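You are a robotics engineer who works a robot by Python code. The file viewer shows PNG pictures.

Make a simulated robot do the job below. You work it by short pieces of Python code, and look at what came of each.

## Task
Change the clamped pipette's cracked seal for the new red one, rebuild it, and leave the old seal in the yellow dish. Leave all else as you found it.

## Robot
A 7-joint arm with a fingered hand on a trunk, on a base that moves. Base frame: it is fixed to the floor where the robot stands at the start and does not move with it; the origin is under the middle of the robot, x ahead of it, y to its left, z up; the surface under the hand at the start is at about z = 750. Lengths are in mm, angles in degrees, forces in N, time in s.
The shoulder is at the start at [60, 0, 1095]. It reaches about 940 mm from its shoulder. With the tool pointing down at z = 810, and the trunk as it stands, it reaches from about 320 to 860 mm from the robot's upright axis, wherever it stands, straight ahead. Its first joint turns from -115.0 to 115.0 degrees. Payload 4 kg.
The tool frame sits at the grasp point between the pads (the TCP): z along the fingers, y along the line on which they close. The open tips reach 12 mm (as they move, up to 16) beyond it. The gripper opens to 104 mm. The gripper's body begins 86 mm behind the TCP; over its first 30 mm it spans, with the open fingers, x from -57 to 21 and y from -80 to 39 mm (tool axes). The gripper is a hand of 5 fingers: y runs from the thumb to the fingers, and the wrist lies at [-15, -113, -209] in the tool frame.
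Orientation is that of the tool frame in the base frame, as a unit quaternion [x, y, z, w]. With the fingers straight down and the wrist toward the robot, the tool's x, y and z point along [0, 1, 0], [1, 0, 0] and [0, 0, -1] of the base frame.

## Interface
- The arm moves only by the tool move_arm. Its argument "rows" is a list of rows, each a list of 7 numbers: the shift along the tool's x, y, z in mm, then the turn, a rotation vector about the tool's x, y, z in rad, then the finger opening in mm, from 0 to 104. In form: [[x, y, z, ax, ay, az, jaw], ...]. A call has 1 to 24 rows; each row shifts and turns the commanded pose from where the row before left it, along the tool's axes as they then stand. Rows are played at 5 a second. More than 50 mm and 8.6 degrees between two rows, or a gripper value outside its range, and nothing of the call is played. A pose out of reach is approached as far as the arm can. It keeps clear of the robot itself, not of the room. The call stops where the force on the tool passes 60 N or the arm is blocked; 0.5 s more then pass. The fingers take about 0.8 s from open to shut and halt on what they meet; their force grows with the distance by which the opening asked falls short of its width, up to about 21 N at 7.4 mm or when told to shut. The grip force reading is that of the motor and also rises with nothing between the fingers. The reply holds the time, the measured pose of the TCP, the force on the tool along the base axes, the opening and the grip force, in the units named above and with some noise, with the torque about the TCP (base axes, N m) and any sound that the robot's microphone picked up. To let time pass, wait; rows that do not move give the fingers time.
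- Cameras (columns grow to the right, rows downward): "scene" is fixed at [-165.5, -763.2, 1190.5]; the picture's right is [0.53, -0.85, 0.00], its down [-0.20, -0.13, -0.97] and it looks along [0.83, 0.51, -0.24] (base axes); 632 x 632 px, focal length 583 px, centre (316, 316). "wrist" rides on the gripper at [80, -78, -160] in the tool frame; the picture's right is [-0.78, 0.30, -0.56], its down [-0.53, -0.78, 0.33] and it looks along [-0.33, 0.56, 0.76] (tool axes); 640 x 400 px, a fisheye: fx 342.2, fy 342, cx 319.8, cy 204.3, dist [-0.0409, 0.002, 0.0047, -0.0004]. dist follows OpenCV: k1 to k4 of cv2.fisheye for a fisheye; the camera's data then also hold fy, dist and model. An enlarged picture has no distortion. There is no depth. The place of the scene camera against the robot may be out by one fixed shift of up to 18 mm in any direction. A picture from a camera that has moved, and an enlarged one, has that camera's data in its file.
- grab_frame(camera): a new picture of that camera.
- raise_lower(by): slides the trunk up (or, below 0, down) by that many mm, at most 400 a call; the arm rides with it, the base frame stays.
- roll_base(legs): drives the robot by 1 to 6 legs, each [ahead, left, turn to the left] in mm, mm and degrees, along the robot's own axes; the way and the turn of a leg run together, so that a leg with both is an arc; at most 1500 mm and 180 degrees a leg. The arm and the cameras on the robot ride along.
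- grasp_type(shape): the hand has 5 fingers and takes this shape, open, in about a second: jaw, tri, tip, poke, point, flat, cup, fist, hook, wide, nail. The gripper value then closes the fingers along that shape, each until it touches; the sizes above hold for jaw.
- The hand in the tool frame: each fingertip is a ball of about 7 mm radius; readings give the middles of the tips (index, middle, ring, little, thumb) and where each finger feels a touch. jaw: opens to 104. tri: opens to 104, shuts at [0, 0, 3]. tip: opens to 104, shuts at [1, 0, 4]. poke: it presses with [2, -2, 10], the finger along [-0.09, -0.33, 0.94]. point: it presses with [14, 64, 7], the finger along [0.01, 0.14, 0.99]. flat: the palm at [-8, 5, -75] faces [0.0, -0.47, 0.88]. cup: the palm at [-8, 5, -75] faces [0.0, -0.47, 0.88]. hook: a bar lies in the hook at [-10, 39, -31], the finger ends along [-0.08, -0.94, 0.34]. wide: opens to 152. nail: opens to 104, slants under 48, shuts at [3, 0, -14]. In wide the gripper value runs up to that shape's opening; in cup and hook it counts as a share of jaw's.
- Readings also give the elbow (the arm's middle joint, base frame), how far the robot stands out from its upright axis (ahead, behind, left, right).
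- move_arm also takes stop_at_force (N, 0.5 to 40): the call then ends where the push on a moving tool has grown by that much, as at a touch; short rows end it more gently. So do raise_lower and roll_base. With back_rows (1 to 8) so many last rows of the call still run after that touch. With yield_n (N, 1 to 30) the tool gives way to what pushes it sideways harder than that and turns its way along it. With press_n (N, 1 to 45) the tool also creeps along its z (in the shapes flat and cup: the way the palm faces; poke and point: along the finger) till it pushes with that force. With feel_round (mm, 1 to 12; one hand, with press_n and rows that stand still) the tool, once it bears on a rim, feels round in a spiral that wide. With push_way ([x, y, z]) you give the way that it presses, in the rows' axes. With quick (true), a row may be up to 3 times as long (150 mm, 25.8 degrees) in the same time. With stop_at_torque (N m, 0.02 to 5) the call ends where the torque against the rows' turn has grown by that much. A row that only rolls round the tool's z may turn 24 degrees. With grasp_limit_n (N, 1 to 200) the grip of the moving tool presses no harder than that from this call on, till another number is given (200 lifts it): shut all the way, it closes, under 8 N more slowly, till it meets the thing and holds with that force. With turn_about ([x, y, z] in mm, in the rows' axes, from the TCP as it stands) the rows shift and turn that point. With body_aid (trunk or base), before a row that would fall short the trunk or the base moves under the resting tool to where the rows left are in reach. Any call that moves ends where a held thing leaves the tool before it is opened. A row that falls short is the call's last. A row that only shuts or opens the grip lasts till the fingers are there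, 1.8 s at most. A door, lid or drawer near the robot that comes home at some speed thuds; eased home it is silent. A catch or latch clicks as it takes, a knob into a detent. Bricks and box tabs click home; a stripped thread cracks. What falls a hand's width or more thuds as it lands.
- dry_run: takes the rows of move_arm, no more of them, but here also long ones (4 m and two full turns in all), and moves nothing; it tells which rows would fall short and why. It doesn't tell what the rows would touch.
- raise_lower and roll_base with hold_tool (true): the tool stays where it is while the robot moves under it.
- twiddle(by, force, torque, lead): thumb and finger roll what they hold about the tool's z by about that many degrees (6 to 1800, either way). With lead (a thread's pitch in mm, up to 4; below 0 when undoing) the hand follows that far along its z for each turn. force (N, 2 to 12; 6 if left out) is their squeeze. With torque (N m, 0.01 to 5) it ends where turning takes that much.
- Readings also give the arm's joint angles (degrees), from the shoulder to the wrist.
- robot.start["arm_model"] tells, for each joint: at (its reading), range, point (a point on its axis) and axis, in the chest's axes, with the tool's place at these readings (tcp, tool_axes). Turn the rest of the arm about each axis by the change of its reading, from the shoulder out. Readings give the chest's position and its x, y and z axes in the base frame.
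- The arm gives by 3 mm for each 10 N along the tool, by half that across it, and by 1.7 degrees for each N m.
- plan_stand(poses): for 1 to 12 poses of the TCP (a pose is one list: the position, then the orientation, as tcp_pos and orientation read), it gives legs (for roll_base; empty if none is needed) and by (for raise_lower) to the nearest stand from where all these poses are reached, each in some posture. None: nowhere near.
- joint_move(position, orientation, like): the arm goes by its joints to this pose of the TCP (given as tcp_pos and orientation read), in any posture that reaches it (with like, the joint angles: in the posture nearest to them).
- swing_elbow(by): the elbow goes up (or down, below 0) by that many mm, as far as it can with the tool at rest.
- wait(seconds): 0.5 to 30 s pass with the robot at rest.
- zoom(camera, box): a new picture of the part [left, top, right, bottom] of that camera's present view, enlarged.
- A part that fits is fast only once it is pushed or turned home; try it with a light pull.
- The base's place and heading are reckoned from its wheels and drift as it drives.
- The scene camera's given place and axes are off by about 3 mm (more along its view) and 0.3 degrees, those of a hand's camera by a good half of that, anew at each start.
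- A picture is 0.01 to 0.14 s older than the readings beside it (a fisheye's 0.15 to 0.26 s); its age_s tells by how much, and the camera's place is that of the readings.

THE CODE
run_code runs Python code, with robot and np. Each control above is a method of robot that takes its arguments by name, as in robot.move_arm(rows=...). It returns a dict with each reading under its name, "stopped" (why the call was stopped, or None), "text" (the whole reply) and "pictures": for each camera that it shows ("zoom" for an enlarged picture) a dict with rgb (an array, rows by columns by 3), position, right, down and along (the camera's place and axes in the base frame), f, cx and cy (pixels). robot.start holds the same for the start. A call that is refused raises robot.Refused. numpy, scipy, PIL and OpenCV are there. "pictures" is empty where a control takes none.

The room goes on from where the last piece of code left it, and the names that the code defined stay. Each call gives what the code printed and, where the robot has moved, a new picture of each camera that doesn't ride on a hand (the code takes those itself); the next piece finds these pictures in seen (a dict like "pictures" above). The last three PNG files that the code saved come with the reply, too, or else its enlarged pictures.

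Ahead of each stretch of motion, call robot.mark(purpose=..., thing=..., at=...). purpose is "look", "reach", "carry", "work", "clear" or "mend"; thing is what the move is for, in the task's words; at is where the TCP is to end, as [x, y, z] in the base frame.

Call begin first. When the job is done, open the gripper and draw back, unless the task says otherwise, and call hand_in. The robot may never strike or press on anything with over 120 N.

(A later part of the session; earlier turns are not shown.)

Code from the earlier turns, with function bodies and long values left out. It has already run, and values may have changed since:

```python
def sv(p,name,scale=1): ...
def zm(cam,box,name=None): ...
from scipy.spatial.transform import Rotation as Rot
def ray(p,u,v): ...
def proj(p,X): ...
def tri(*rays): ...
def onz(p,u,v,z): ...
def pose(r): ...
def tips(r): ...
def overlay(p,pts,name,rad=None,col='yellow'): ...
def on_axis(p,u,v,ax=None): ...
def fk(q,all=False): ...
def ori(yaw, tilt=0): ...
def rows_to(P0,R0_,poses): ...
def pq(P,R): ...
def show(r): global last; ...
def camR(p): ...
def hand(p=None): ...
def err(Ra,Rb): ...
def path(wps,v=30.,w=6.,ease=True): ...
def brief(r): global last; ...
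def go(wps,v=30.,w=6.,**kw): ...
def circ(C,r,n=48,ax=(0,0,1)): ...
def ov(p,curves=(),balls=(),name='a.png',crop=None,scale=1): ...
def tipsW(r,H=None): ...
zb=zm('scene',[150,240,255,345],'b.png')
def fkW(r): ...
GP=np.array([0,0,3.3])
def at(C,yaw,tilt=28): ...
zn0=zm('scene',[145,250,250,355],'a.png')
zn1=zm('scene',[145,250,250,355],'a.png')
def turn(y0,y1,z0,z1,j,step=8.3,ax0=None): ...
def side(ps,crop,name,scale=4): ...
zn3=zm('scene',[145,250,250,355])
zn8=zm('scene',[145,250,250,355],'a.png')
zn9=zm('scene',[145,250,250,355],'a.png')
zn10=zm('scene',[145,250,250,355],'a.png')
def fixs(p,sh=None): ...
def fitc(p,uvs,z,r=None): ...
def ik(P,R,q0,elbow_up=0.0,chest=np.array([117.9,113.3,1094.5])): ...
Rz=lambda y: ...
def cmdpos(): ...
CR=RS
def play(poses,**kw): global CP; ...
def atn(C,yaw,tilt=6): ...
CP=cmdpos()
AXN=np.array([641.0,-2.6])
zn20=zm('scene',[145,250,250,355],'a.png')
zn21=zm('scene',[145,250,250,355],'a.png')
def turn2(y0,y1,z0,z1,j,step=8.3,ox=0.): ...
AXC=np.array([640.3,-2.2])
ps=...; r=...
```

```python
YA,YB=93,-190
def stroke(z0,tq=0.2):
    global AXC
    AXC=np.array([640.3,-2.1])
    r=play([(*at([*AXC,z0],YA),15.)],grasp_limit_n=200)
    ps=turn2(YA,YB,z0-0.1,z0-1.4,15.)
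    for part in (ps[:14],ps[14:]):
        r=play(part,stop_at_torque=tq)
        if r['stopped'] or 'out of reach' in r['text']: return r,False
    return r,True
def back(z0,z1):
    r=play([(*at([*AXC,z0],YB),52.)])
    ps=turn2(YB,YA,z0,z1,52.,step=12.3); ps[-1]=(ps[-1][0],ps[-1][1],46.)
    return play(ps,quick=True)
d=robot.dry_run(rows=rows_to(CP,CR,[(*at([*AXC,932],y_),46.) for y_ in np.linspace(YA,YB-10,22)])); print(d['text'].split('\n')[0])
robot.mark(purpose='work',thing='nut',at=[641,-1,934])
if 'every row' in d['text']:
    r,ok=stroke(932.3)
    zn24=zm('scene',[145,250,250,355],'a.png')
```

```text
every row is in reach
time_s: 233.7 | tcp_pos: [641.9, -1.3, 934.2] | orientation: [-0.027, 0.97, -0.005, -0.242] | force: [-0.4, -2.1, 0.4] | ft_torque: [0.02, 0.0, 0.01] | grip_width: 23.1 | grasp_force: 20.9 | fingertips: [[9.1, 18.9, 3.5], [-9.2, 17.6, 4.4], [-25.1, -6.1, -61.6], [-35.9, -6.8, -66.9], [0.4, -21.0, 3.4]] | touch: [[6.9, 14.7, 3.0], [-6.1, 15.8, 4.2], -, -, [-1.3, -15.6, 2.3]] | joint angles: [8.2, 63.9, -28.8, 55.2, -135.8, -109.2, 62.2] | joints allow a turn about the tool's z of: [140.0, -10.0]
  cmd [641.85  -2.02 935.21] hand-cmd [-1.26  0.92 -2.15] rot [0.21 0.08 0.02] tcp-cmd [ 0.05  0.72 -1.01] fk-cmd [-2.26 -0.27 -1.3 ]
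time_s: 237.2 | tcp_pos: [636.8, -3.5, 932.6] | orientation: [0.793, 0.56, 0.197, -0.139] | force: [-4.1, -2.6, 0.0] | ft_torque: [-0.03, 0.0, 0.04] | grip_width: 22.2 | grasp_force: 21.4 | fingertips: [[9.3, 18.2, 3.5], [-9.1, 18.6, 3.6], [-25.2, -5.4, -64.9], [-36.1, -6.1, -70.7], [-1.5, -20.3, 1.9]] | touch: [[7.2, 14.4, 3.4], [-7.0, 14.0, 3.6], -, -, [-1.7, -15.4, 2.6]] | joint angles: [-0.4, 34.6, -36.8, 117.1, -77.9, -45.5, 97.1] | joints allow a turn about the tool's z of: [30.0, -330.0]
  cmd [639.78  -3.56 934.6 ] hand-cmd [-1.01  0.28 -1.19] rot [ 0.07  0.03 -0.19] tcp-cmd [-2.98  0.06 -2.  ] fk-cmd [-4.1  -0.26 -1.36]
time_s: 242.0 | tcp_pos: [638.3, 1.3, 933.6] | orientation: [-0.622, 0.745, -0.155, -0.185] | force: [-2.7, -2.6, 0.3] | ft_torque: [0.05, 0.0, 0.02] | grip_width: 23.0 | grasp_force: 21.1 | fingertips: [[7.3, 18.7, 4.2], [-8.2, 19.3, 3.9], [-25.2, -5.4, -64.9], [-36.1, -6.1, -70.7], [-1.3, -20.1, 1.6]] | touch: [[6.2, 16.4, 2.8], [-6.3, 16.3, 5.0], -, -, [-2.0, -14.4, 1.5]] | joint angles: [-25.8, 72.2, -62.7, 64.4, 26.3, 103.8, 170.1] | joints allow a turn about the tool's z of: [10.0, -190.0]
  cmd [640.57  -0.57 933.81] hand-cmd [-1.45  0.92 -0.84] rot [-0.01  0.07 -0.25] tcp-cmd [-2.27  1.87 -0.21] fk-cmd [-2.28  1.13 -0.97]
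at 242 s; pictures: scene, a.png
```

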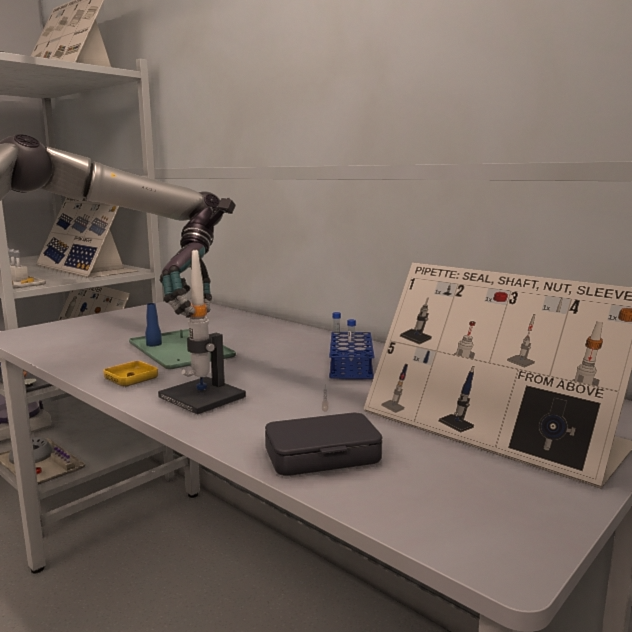

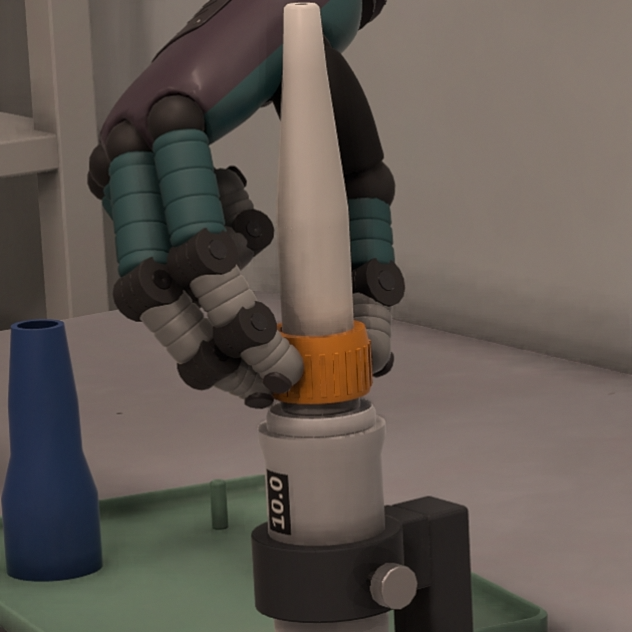

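```python
def stroke(z0,tq=0.2):
    r=play([(*at([*AXC,z0],YA),15.)],grasp_limit_n=200)
    ps=turn2(YA,YB,z0-0.1,z0-1.4,15.)
    for part in (ps[:14],ps[14:]):
        r=play(part,stop_at_torque=tq)
        if r['stopped'] or 'out of reach' in r['text']: return r,False
    return r,True
AXC=np.array([639.8,-2.5])
robot.mark(purpose='work',thing='nut',at=[640,-1,933])
r=back(930.9,931.2)
zn25=zm('scene',[145,250,250,355])
r,ok=stroke(931.2)
zn26=zm('scene',[145,250,250,355],'a.png')
side([zn24,zn26,zn3],(250,300,390,440),'b.png',3)
```

```text
time_s: 243.6 | tcp_pos: [639.7, 0.0, 934.5] | orientation: [-0.622, 0.744, -0.157, -0.186] | force: [0.3, -0.3, -0.1] | ft_torque: [-0.02, 0.02, -0.02] | grip_width: 52.1 | grasp_force: 0.1 | fingertips: [[7.9, 33.0, 4.4], [-8.0, 32.5, 4.2], [-25.2, -5.6, -56.4], [-37.5, -7.7, -62.7], [0.2, -34.3, 3.0]] | joint angles: [-26.0, 72.1, -62.8, 64.6, 26.1, 103.5, 170.1] | joints allow a turn about the tool's z of: [10.0, -190.0]
  cmd [640.07  -0.97 933.81] hand-cmd [-1.44  1.85 -0.5 ] rot [-0.34 -0.   -0.08] tcp-cmd [-0.37  0.97  0.69] fk-cmd [-1.4   1.41 -0.16]
time_s: 249.0 | tcp_pos: [640.1, -2.6, 934.5] | orientation: [-0.025, 0.97, -0.007, -0.242] | force: [0.0, 0.4, -0.3] | ft_torque: [-0.02, -0.01, 0.02] | grip_width: 45.5 | grasp_force: 0.0 | fingertips: [[9.2, 29.4, 4.1], [-9.2, 30.3, 4.1], [-24.6, -7.3, -55.6], [-36.7, -8.2, -61.8], [0.6, -30.1, 3.4]] | joint angles: [9.8, 62.9, -25.1, 55.6, -138.7, -107.9, 63.4] | joints allow a turn about the tool's z of: [140.0, -10.0]
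  cmd [641.35  -2.42 934.11] hand-cmd [-1.97  2.03 -0.51] rot [ 0.01  0.1  -0.11] tcp-cmd [-1.25 -0.18  0.39] fk-cmd [-2.62  0.1  -0.09]
time_s: 250.4 | tcp_pos: [639.7, -2.4, 933.4] | orientation: [-0.025, 0.97, -0.006, -0.242] | force: [0.7, 0.7, 0.1] | mean force: [-0.03, 0.48, 0.2] | ft_torque: [0.01, -0.01, -0.01] | grip_width: 23.5 | grasp_force: 14.9 | fingertips: [[9.4, 18.9, 4.6], [-9.7, 19.1, 4.3], [-25.1, -7.3, -61.0], [-35.9, -7.8, -66.9], [0.4, -20.5, 3.1]] | touch: [[6.9, 14.6, 4.1], [-8.0, 13.7, 3.6], -, -, [1.7, -16.5, 2.7]] | joint angles: [9.8, 63.0, -25.1, 55.4, -138.6, -108.0, 63.5] | joints allow a turn about the tool's z of: [140.0, -10.0]
  cmd [641.35  -2.42 934.11] hand-cmd [-1.27  2.09 -0.6 ] rot [ 0.03  0.07 -0.19] tcp-cmd [-1.65  0.02 -0.71] fk-cmd [-1.86  0.64  0.09]
time_s: 253.7 | tcp_pos: [638.7, -3.6, 934.6] | orientation: [0.793, 0.559, 0.196, -0.143] | force: [-1.8, -2.5, 1.3] | ft_torque: [-0.04, 0.03, 0.01] | grip_width: 23.0 | grasp_force: 21.2 | fingertips: [[9.6, 18.4, 3.6], [-8.7, 18.2, 3.1], [-25.0, -5.3, -65.2], [-37.4, -5.7, -69.6], [0.4, -20.5, 3.1]] | touch: [[7.7, 14.2, 3.3], [-6.8, 13.2, 5.2], -, -, [1.1, -17.1, 3.2]] | joint angles: [3.4, 33.2, -32.3, 116.8, -79.8, -43.2, 97.2] | joints allow a turn about the tool's z of: [20.0, -330.0]
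  cmd [639.28  -3.96 933.5 ] hand-cmd [-1.37 -0.35 -0.45] rot [ 0.16  0.43 -0.21] tcp-cmd [-0.58  0.36  1.1 ] fk-cmd [-2.97 -1.55  0.73]
time_s: 258.4 | tcp_pos: [639.4, 1.0, 933.2] | orientation: [-0.624, 0.742, -0.154, -0.189] | force: [-1.3, 0.1, -0.3] | ft_torque: [0.06, 0.04, 0.0] | grip_width: 22.3 | grasp_force: 15.4 | fingertips: [[8.7, 18.7, 4.3], [-9.8, 17.5, 3.6], [-25.0, -5.3, -65.2], [-37.4, -5.7, -69.6], [-0.7, -20.0, 2.0]] | touch: [[5.8, 15.3, 4.1], [-7.0, 15.0, 6.1], -, -, [1.2, -16.2, 3.1]] | joint angles: [-26.7, 73.8, -65.5, 64.4, 28.3, 104.6, 168.4] | joints allow a turn about the tool's z of: [10.0, -190.0]
  cmd [640.07  -0.97 932.71] hand-cmd [-1.76  1.48  0.68] rot [-0.23  0.48  0.02] tcp-cmd [-0.67  1.97  0.49] fk-cmd [-3.2   2.25  0.02]
at 258 s; pictures: scene, a.png, b.png
```

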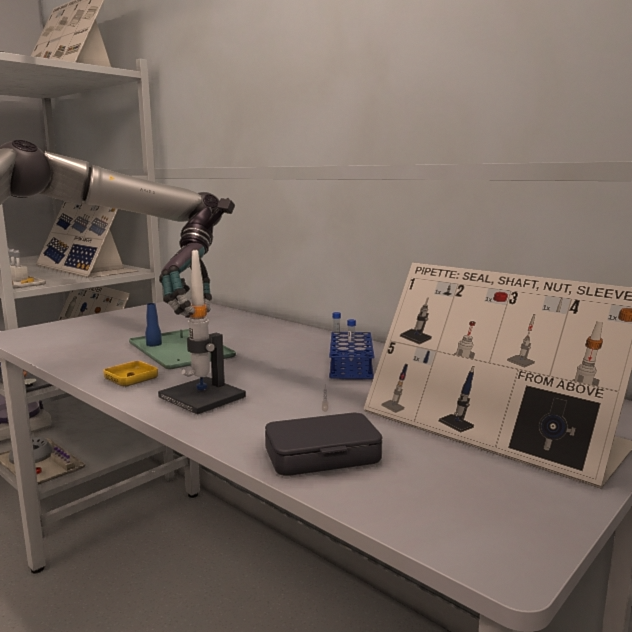

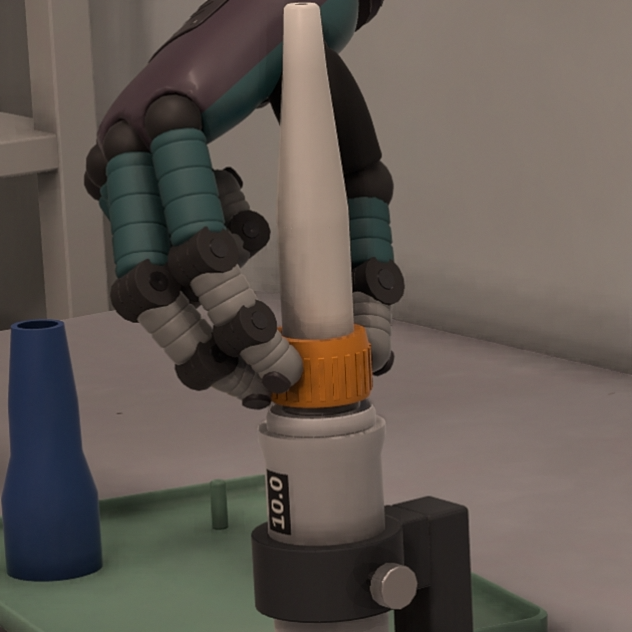

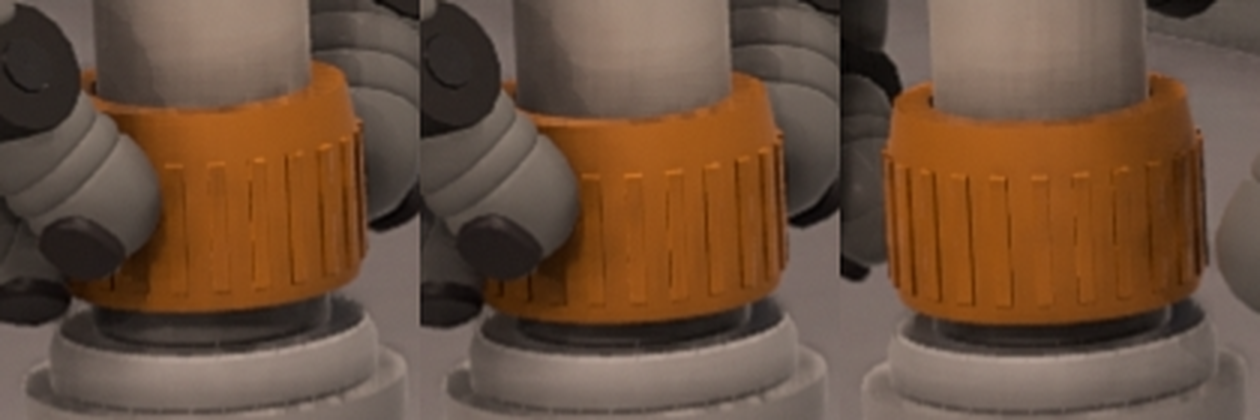

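```python
robot.mark(purpose='work',thing='nut',at=[640,-1,931])
AXC=np.array([639.7,-2.6])
r=back(929.8,929.3)
zn27=zm('scene',[145,250,250,355])
r=play([(*at([*AXC,929.3],YA),15.)],grasp_limit_n=200)
ps=turn2(YA,-105,929.2,928.3,15.,step=8.55); print(len(ps))
r=play(ps[:24] if len(ps)<=24 else turn2(YA,-100,929.2,928.3,15.,step=8.4),stop_at_torque=0.15)
zn28=zm('scene',[145,250,250,355],'a.png')
side([zn28,zn1,zn0],(250,300,390,440),'b.png',3)
```

```text
time_s: 260.0 | tcp_pos: [637.8, 1.2, 933.1] | orientation: [-0.624, 0.743, -0.155, -0.188] | force: [-0.6, -0.7, 0.0] | ft_torque: [0.02, 0.0, 0.02] | grip_width: 52.1 | grasp_force: 0.0 | fingertips: [[7.7, 32.6, 3.3], [-8.8, 33.5, 3.3], [-25.5, -5.7, -57.8], [-37.3, -8.1, -62.0], [0.3, -33.8, 2.6]] | joint angles: [-26.8, 73.7, -65.6, 64.6, 28.2, 104.4, 168.4] | joints allow a turn about the tool's z of: [10.0, -190.0]
  cmd [639.97  -1.07 932.71] hand-cmd [-1.75 -0.4   2.06] rot [-0.27  0.25  0.05] tcp-cmd [-2.17  2.27  0.39] fk-cmd [-3.4   1.55  0.84]
time_s: 265.4 | tcp_pos: [639.4, -1.9, 934.4] | orientation: [-0.024, 0.97, -0.007, -0.24] | force: [0.0, -0.1, -0.8] | ft_torque: [-0.01, -0.03, 0.0] | grip_width: 46.1 | grasp_force: 0.1 | fingertips: [[9.7, 29.9, 4.6], [-9.1, 30.7, 4.5], [-25.2, -6.5, -54.8], [-35.5, -7.3, -61.3], [0.6, -29.6, 3.4]] | joint angles: [11.8, 62.1, -20.5, 55.6, -141.8, -106.5, 64.9] | joints allow a turn about the tool's z of: [140.0, -20.0]
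  cmd [641.25  -2.52 932.21] hand-cmd [-1.48  1.41  2.02] rot [ 0.07 -0.21 -0.11] tcp-cmd [-1.85  0.62  2.19] fk-cmd [-1.42  1.52  3.02]
time_s: 266.8 | tcp_pos: [639.7, -1.5, 934.0] | orientation: [-0.023, 0.97, -0.006, -0.24] | force: [-0.4, 1.4, 0.2] | mean force: [-0.29, 0.91, -0.03] | ft_torque: [0.0, -0.03, -0.01] | grip_width: 20.9 | grasp_force: 19.1 | fingertips: [[10.0, 18.2, 4.8], [-7.9, 18.3, 4.1], [-24.8, -7.6, -61.3], [-36.8, -6.6, -66.9], [-0.2, -20.0, 2.3]] | touch: [[8.0, 13.2, 3.7], [-6.0, 14.9, 5.3], -, -, [0.1, -15.1, 2.7]] | joint angles: [11.9, 62.2, -20.5, 55.6, -141.7, -106.4, 65.0] | joints allow a turn about the tool's z of: [140.0, -20.0]
  cmd [641.25  -2.52 932.21] hand-cmd [-1.29  1.31  1.81] rot [ 0.06 -0.22 -0.3 ] tcp-cmd [-1.55  1.02  1.79] fk-cmd [-1.35  1.16  1.99]
25
time_s: 272.1 | tcp_pos: [636.6, -0.5, 933.9] | orientation: [0.967, -0.087, 0.237, 0.022] | force: [-2.5, -2.0, 0.3] | ft_torque: [0.0, 0.07, 0.01] | grip_width: 21.1 | grasp_force: 18.2 | fingertips: [[7.8, 18.2, 4.4], [-10.3, 17.9, 4.2], [-25.5, -3.4, -64.0], [-36.8, -6.3, -70.4], [-0.2, -20.0, 2.3]] | touch: [[7.0, 14.7, 4.2], [-7.8, 15.2, 5.4], -, -, [-0.2, -15.4, 4.1]] | joint angles: [-53.5, 53.5, -66.3, 116.1, 11.7, 20.9, 105.8] | joints allow a turn about the tool's z of: [150.0, -330.0]
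  cmd [638.17  -2.33 931.21] hand-cmd [-0.79  0.04  2.09] rot [-0.27  0.38 -0.3 ] tcp-cmd [-1.57  1.83  2.69] fk-cmd [-4.49  1.53  2.6 ]
at 272 s; pictures: scene, a.png, b.png
```

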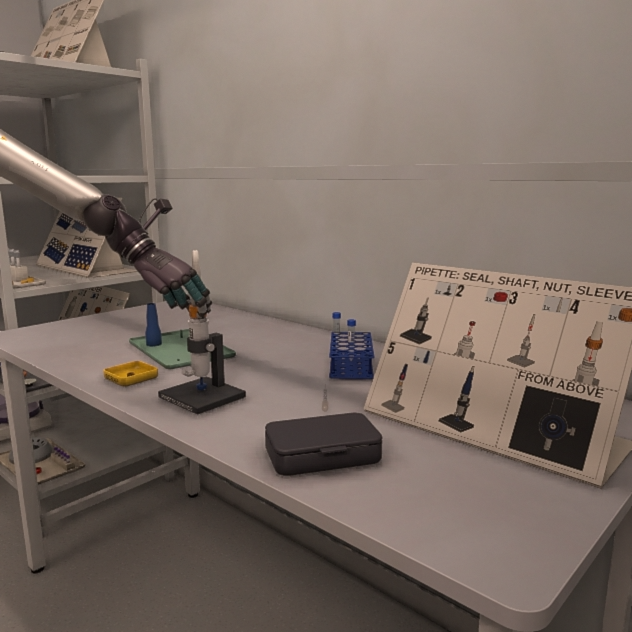

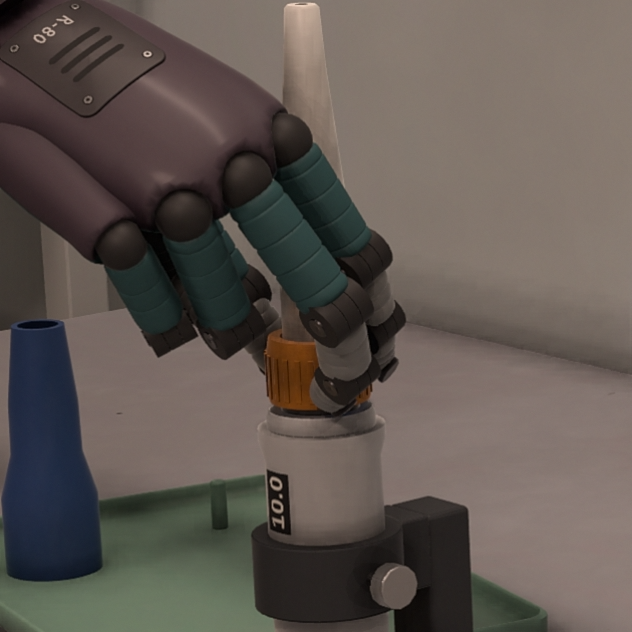

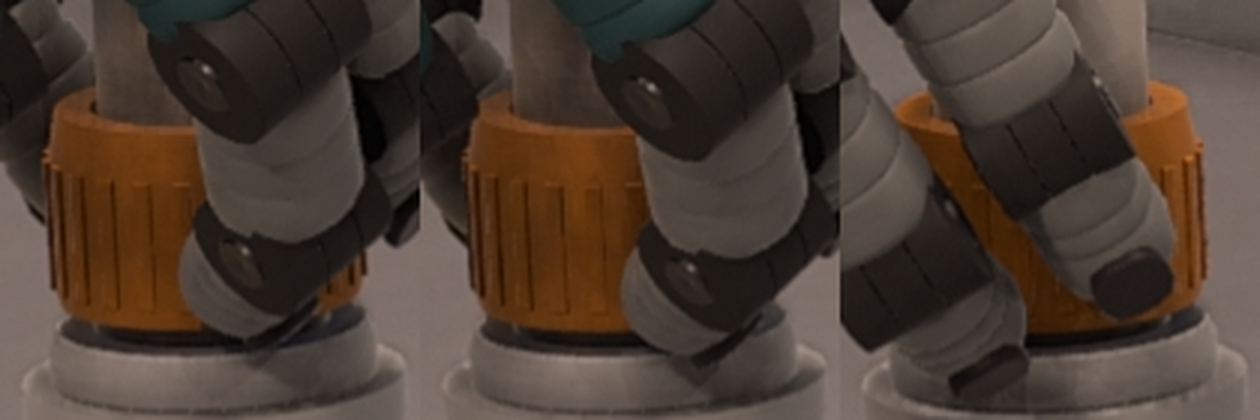

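```python
def curyaw():
    hp,hr=hand(); v=hr[:,1]; return np.degrees(np.arctan2(v[1],v[0]))
AXC=np.array([639.3,-2.9])
ps=[(*at([*AXC,928.1-0.3*k/24],-100-3.2*k),15.) for k in range(1,25)]
r=robot.move_arm(rows=rows_to(CP,CR,ps),stop_at_torque=0.15); brief(r)
print(r['stopped'],curyaw())
if not r['stopped']: CP,CR=ps[-1][0],ps[-1][1]
else:
    yy=curyaw(); CR=ori(yy,28); CP=cmdpos(); print(CP,CP+CR@GP)
zn29=zm('scene',[145,250,250,355],'a.png')
side([zn29,zn0],(250,300,390,440),'b.png',4)
```

```text
time_s: 277.6 | tcp_pos: [637.5, 0.0, 934.5] | orientation: [0.705, -0.666, 0.173, 0.169] | force: [-1.1, 1.5, 1.3] | ft_torque: [0.02, 0.08, 0.02] | grip_width: 21.7 | grasp_force: 18.7 | fingertips: [[9.2, 18.2, 4.9], [-9.4, 19.1, 4.1], [-25.5, -3.4, -64.0], [-36.8, -6.3, -70.4], [1.8, -20.1, 2.6]] | touch: [[6.9, 15.0, 3.7], [-7.7, 14.7, 4.7], -, -, [1.0, -14.8, 3.0]] | joint angles: [-33.6, 74.4, -69.9, 71.6, 26.9, 96.1, 156.5] | joints allow a turn about the tool's z of: [30.0, -360.0]
None -176.84801248673088
at 278 s; pictures: scene, a.png, b.png
```

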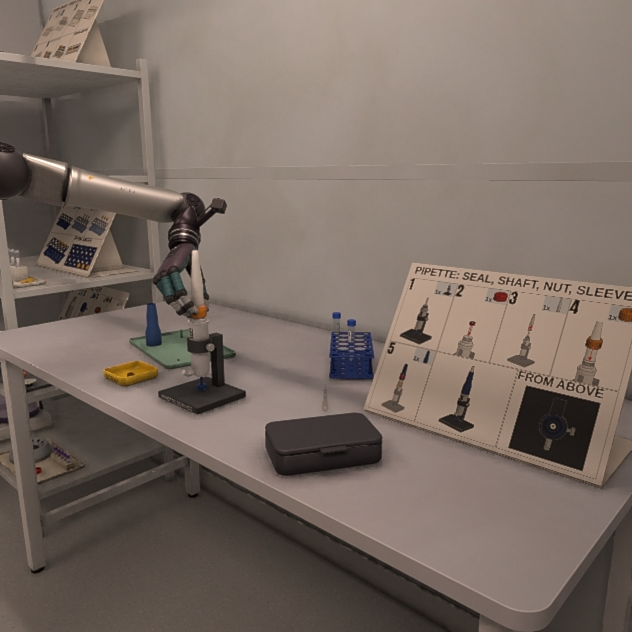

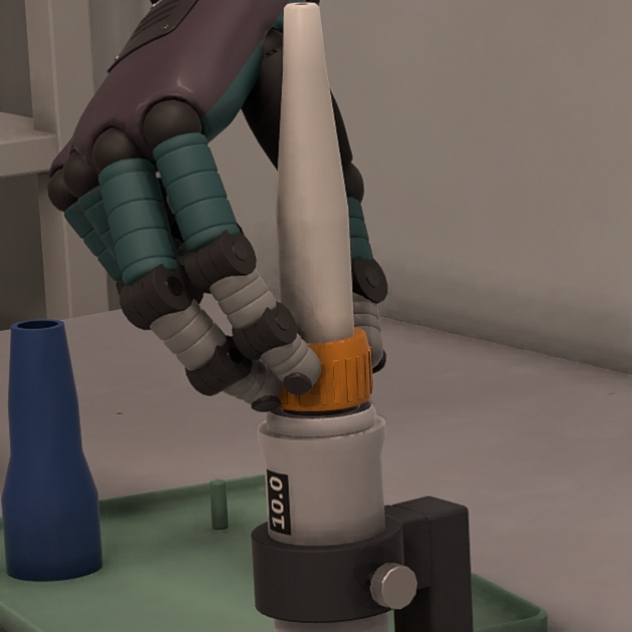

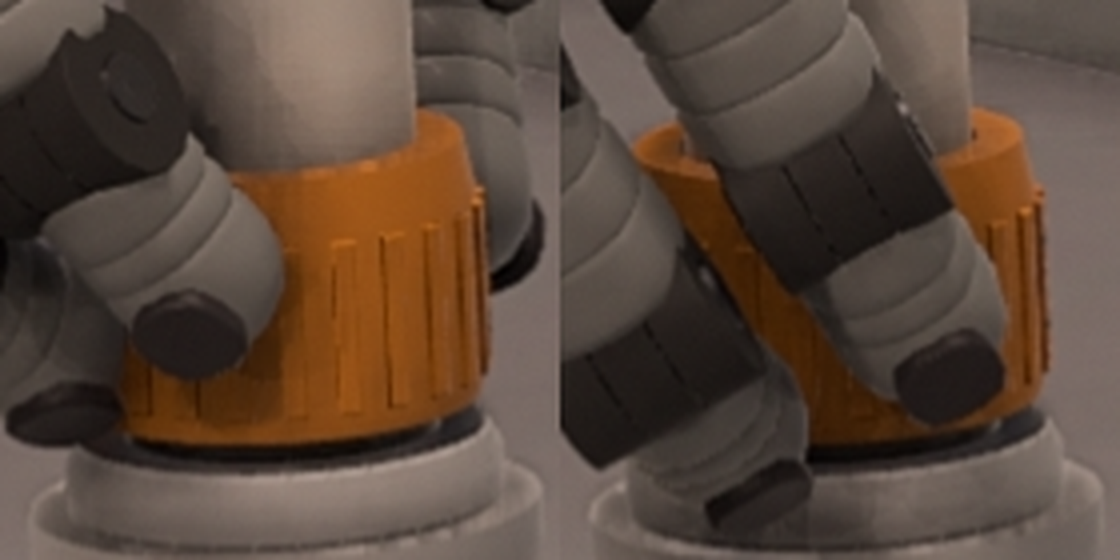

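```python
def creep(y0,y1,step,tq,zc):
    global CP,CR
    n=int(round(abs(y1-y0)/step))
    ps=[(*at([*AXC,zc],y0+(y1-y0)*k/n),15.) for k in range(1,n+1)]
    r=robot.move_arm(rows=rows_to(CP,CR,ps),stop_at_torque=tq); brief(r)
    yy=curyaw(); print('stopped:',r['stopped'],'yaw',yy)
    if not r['stopped'] and 'out of reach' not in r['text']: CP,CR=ps[-1][0],ps[-1][1]
    else:
        CR=ori(yy,28); CP=cmdpos(); print(CP,CP+CR@GP)
    return r
wq0=zm('wrist',[260,200,380,320])
print(robot.dry_run(rows=rows_to(CP,CR,[(*at([*AXC,927.7],y_),15.) for y_ in (-185,-192,-198,-203)]))['text'].split('\n')[0])
r=creep(-176.8,-198,2.1,0.15,927.7)
wq1=zm('wrist',[260,200,380,320]); side([wq0,wq1],(0,0,640,640),'c.png',1)
zn30=zm('scene',[145,250,250,355],'a.png')
side([zn30,zn29,zn0],(250,300,390,440),'b.png',3)
```

```text
every row is in reach
time_s: 279.3 | tcp_pos: [638.2, 0.1, 934.3] | orientation: [-0.654, 0.716, -0.163, -0.181] | force: [-2.9, -1.4, -0.1] | ft_torque: [0.05, -0.02, 0.17] | grip_width: 21.2 | grasp_force: 18.1 | fingertips: [[9.6, 17.7, 5.4], [-8.3, 20.3, 3.4], [-25.5, -3.4, -64.0], [-36.8, -6.3, -70.4], [-3.3, -20.4, 2.0]] | touch: [[7.2, 16.7, 2.9], [-7.1, 16.2, 4.7], -, -, [-0.2, -14.7, 2.8]] | joint angles: [-29.7, 75.2, -69.4, 67.0, 29.5, 102.1, 162.8] | joints allow a turn about the tool's z of: [20.0, -190.0] | stopped in row 5: the torque grew by the amount asked; the commanded pose is now the measured one
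stopped: stopped in row 5: the torque grew by the amount asked; the commanded pose is now the measured one yaw 174.66517355230258
[639.88  -1.74 932.94] [639.73  -3.28 930.02]
at 279 s; pictures: scene, c.png, a.png, b.png
```

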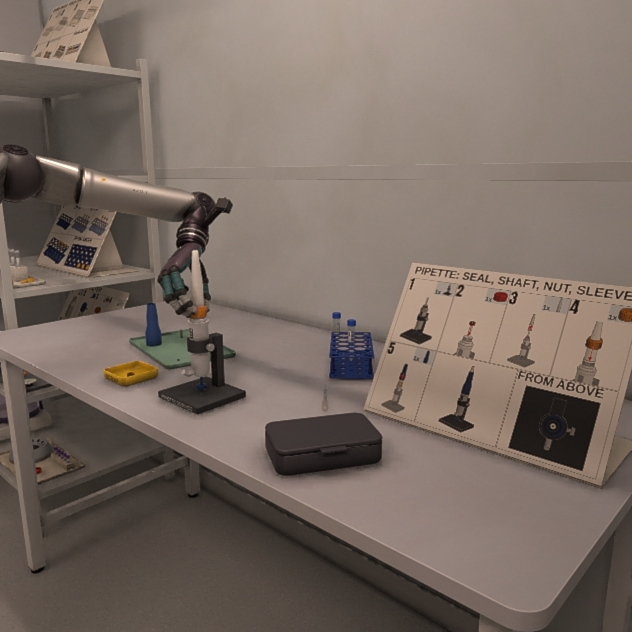

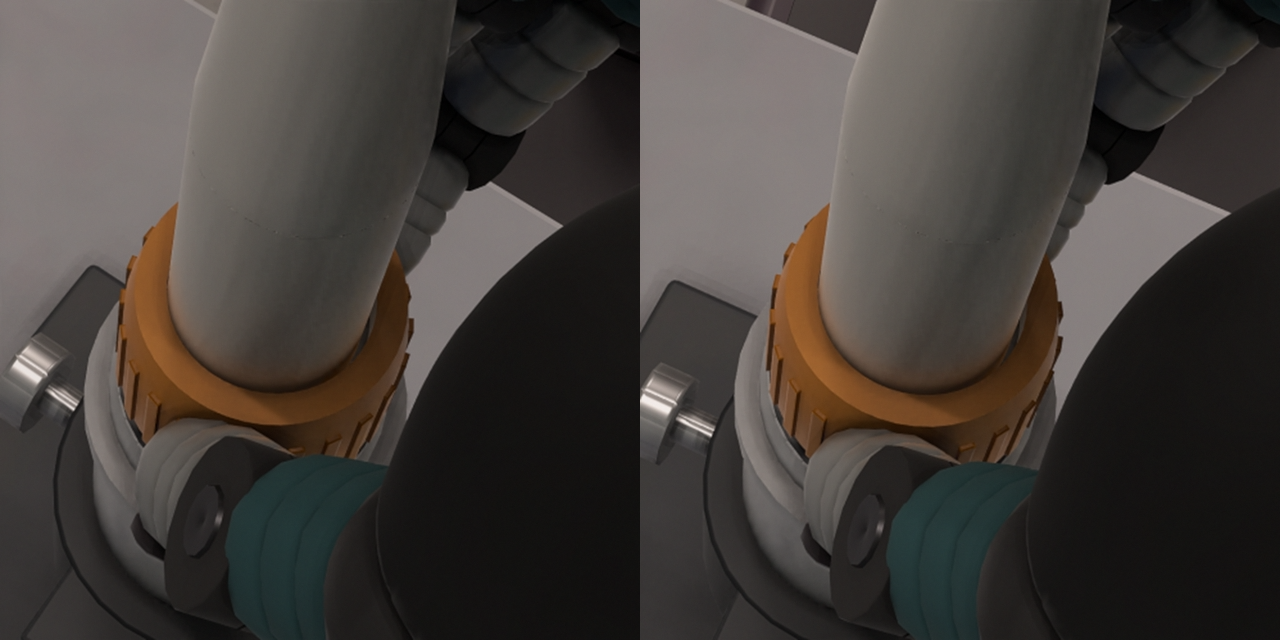

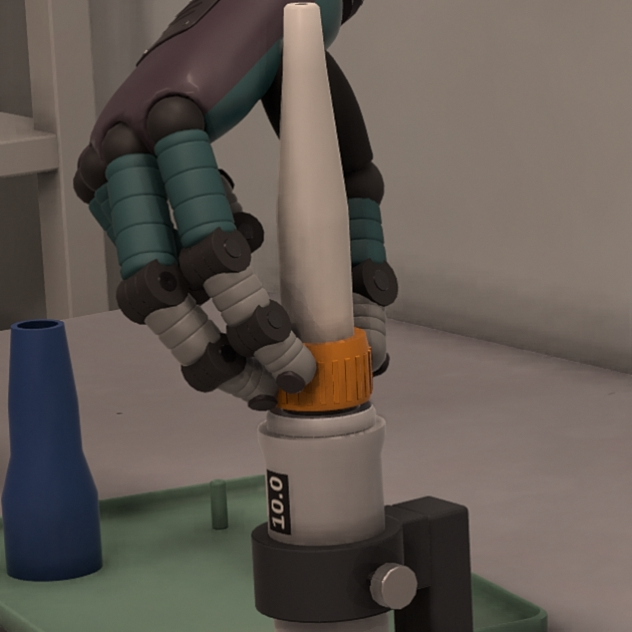

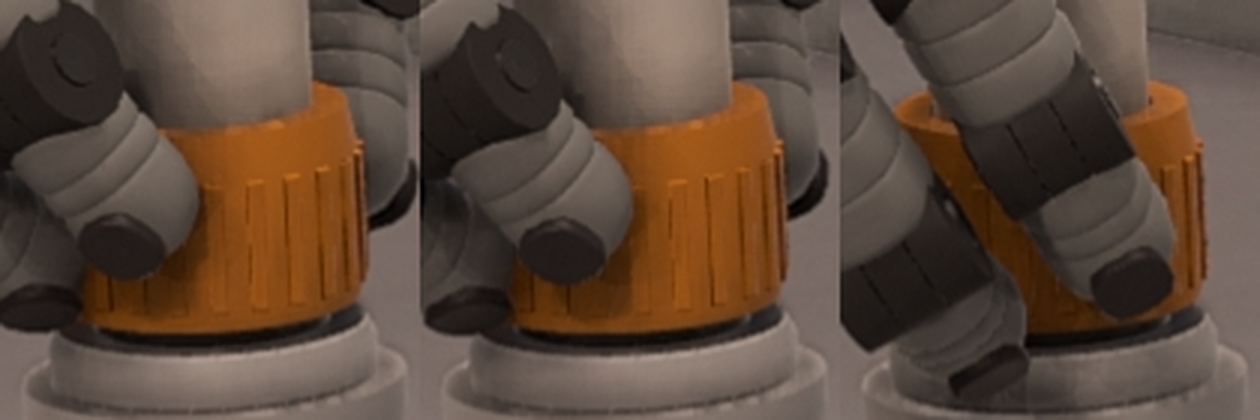

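```python
AXC=np.array([639.3,-3.4])
y0=curyaw()-360
r=creep(y0,y0-9,1.5,0.12,929.6)
zn31=zm('scene',[145,250,250,355])
zc=zm('scene',[150,240,255,345])
side([zc,zb],(220,370,360,510),'b.png',4)
side([zn31,zn30,zn29],(250,300,390,440),'c.png',3)
```

```text
time_s: 280.5 | tcp_pos: [638.4, 0.1, 934.1] | orientation: [-0.636, 0.732, -0.158, -0.185] | force: [-1.0, -1.9, 0.3] | ft_torque: [0.06, -0.01, 0.25] | grip_width: 21.3 | grasp_force: 18.4 | fingertips: [[9.6, 17.7, 5.4], [-8.3, 20.3, 3.4], [-25.5, -3.4, -64.0], [-36.8, -6.3, -70.4], [-2.0, -18.8, 2.1]] | touch: [[6.4, 16.2, 4.3], [-6.8, 16.5, 5.0], -, -, [-1.0, -14.6, 2.4]] | joint angles: [-28.2, 75.5, -69.1, 65.3, 30.4, 104.2, 165.0] | joints allow a turn about the tool's z of: [20.0, -190.0] | stopped in row 4: the torque grew by the amount asked; the commanded pose is now the measured one
stopped: stopped in row 4: the torque grew by the amount asked; the commanded pose is now the measured one yaw 171.85145602590654
[640.3   -1.29 932.43] [640.08  -2.82 929.52]
at 280 s; pictures: scene, b.png, c.png
```

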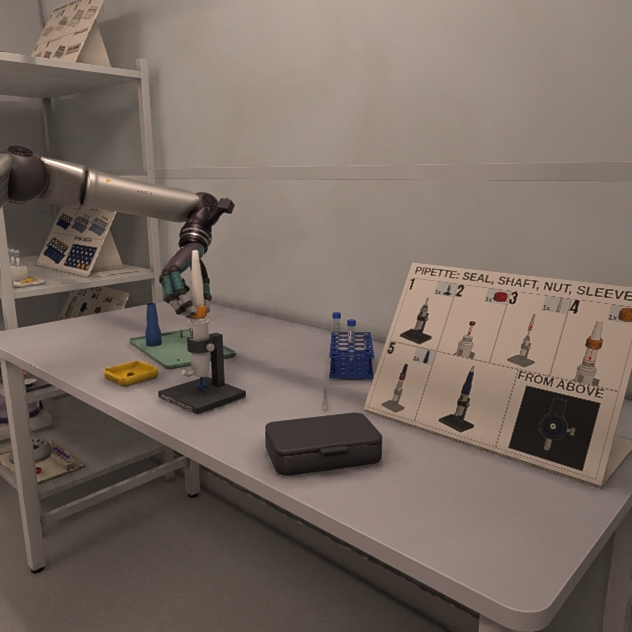

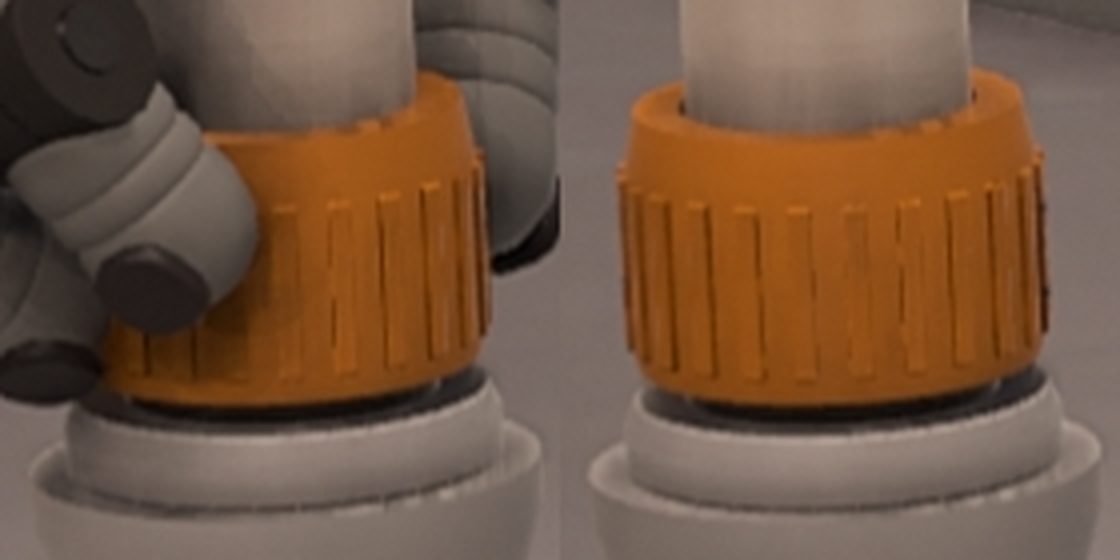

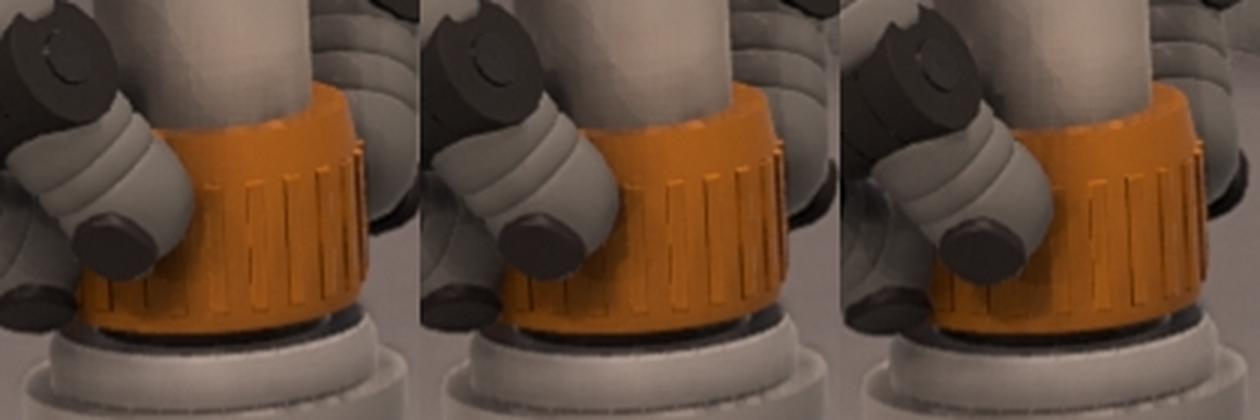

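```python
G=CP+CR@GP; yw=curyaw()-360
robot.mark(purpose='clear',thing='nut',at=[640,70,975])
xd=ori(-180)[:,0]
wps=[(*at(G-xd*20+[0,0,12],yw+4),58),(*at(G-ori(-170)[:,0]*75+[0,0,45],-165),62)]
r=play([(CP.copy(),CR,52.)])
ps=path(wps,v=22,w=7)
wps2=[([690,190,985],ori(-115,22),62),([790,300,950],ori(-50,9),56),([843,353,915],ori(-8,1),52),([848,358,893],ori(0),50)]
r=play(ps)
zc=zm('scene',[150,240,255,345],'a.png')
robot.mark(purpose='reach',thing='sleeve',at=[848,358,827])
ps=path(wps2,v=32,w=7.7); print(len(ps)); d=robot.dry_run(rows=rows_to(CP,CR,ps[:24])); print(d['text'].split('\n')[0])
if 'every row' in d['text']:
    r=play(ps)
    ws=zm('wrist',[190,170,370,350],'c.png'); z=zm('scene',[110,255,215,360],'b.png')
```

```text
time_s: 282.1 | tcp_pos: [638.4, 0.5, 934.5] | orientation: [-0.632, 0.735, -0.158, -0.187] | force: [-0.4, -0.2, -0.4] | mean force: [-0.5, -0.37, -0.28] | ft_torque: [-0.01, 0.0, 0.02] | grip_width: 52.7 | grasp_force: 0.1 | fingertips: [[9.2, 32.4, 4.4], [-7.7, 33.3, 4.1], [-25.8, -6.7, -55.9], [-37.7, -7.7, -62.6], [0.2, -34.3, 3.0]] | joint angles: [-28.1, 75.5, -69.2, 65.1, 30.5, 104.6, 165.5] | joints allow a turn about the tool's z of: [20.0, -190.0]
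  cmd [640.3   -1.29 932.43] hand-cmd [-1.93  0.19  2.21] rot [-0.26  0.36 -0.5 ] tcp-cmd [-1.9   1.79  2.07] fk-cmd [-1.87  1.29  2.81]
time_s: 283.8 | tcp_pos: [625.9, 74.3, 977.6] | orientation: [0.767, -0.593, 0.192, 0.151] | force: [0.0, 0.4, 0.9] | ft_torque: [-0.01, -0.01, 0.0] | grip_width: 61.9 | grasp_force: 0.1 | fingertips: [[8.6, 37.7, 3.7], [-8.8, 37.3, 4.1], [-24.6, -7.5, -55.1], [-37.4, -8.5, -62.7], [0.1, -37.9, 3.3]] | joint angles: [-47.5, 67.7, -71.6, 78.7, 21.4, 94.3, 153.5] | joints allow a turn about the tool's z of: [40.0, -180.0]
  cmd [626.66  72.53 977.43] hand-cmd [-0.13  1.02  1.22] rot [-0.34  0.1  -0.4 ] tcp-cmd [-0.76  1.77  0.17] fk-cmd [-2.93  1.25  0.92]
24
every row is in reach
time_s: 289.2 | tcp_pos: [847.8, 358.6, 891.7] | orientation: [0.711, 0.703, -0.003, 0.0] | force: [0.0, 0.4, 0.1] | ft_torque: [-0.04, -0.03, -0.01] | grip_width: 48.9 | grasp_force: 0.0 | fingertips: [[8.9, 31.7, 4.2], [-9.3, 31.7, 3.3], [-25.3, -7.2, -55.8], [-37.4, -8.5, -62.7], [0.1, -31.7, 2.7]] | joint angles: [-31.5, 60.2, -18.4, 61.0, -0.6, 26.7, 28.2] | joints allow a turn about the tool's z of: [60.0, -90.0]
  cmd [848. 358. 893.] hand-cmd [ 1.94  0.85 -0.73] rot [-0.07  0.24 -0.55] tcp-cmd [-0.2  0.6 -1.3] fk-cmd [-1.03 -0.6  -0.81]
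at 289 s; pictures: scene, a.png, c.png, b.png
```

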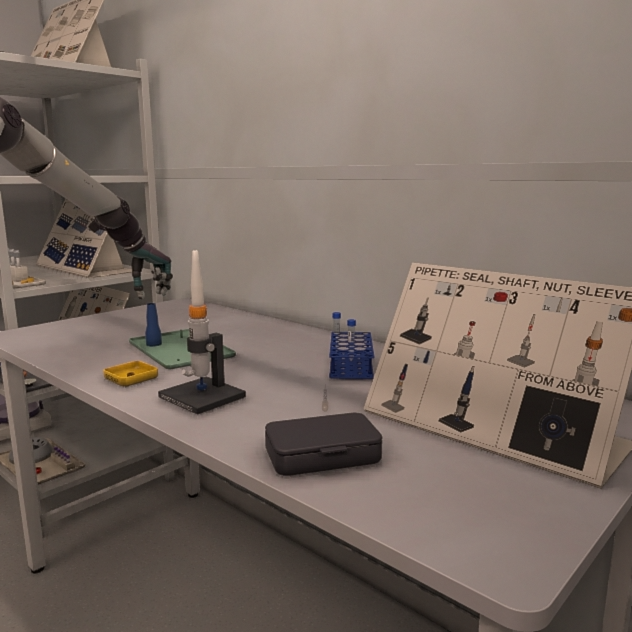

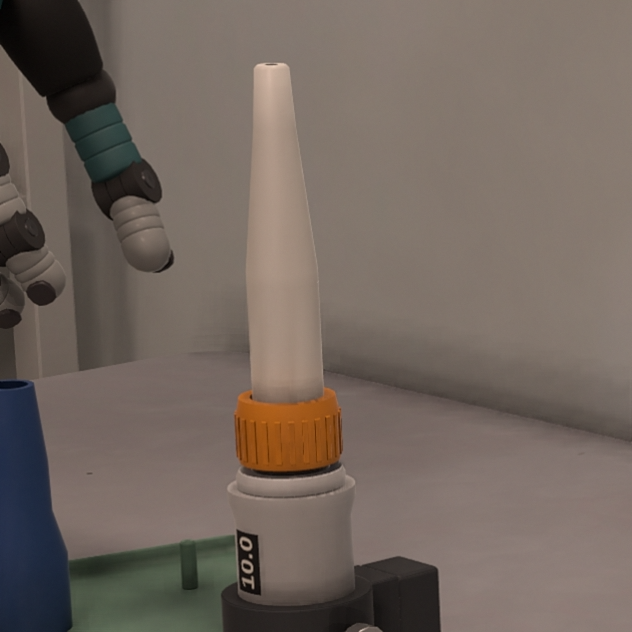

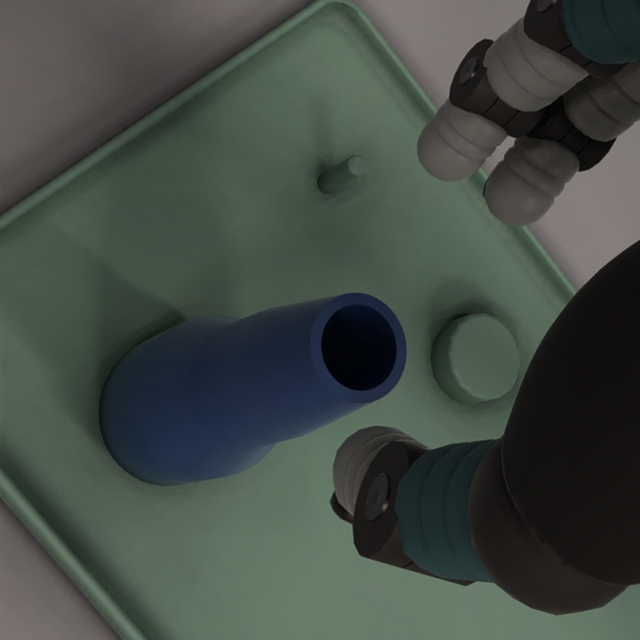

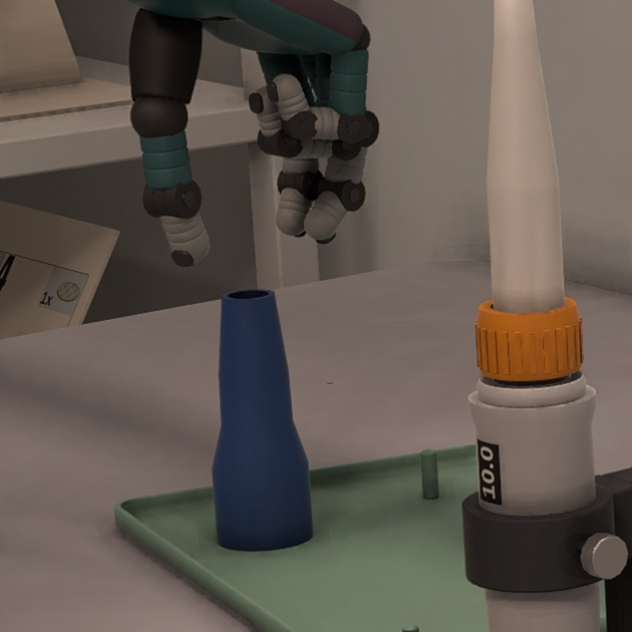

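```python
H,HR=hand(ws)
ct=fitc(ws,[(310,345),(320,308),(355,293),(390,310),(406,350),(396,387),(363,403),(325,385)],862.3); cb=fitc(ws,[(100,410),(108,380),(108,450),(130,475),(160,485)],754.5,19.9)
print(ct[0],cb[0],H)
d=0.5*(ct[0][:2]+cb[0])-H[:2]-np.array([1.6,-0.3]); print('move',d); assert np.linalg.norm(d)<5
RV=Rot.from_euler('y',-1.0,degrees=True).as_matrix()@ori(0)
B=np.r_[CP[:2]+d,828.0]
r=go([([B[0],B[1],865],RV,48),(B,RV,42)],v=22)
ws2=zm('wrist',[220,150,400,350],'c.png'); z=zm('scene',[110,255,215,360],'b.png')
H,HR=hand(ws2)
ov(ws2,[circ([H[0]+1.6,H[1]-0.3,z_],r_) for z_,r_ in ((754.5,19.9),(862.3,10.9),(807,14.9))],[],'a.png',scale=1.3)
```

```text
[848.26 359.32  10.86] [848.8  358.83] [849.94 358.85 892.27]
move [-3.01  0.53]
time_s: 290.7 | tcp_pos: [845.6, 357.4, 826.9] | orientation: [0.712, 0.702, 0.003, 0.004] | force: [0.1, 0.0, 0.0] | ft_torque: [0.0, 0.0, 0.0] | grip_width: 42.7 | grasp_force: 0.0 | fingertips: [[8.7, 28.3, 4.1], [-8.3, 28.5, 4.4], [-25.3, -7.2, -55.8], [-37.4, -8.5, -62.7], [-0.5, -29.0, 3.9]] | joint angles: [-32.6, 66.4, -19.8, 62.0, -0.4, 19.2, 31.1] | joints allow a turn about the tool's z of: [60.0, -90.0]
  cmd [844.99 358.53 828.  ] hand-cmd [ 2.01 -0.34 -2.7 ] rot [-0.06  0.41 -0.68] tcp-cmd [ 0.61 -1.13 -1.1 ] fk-cmd [-0.76 -1.14 -0.36]
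at 291 s; pictures: scene, c.png, b.png, a.png
```

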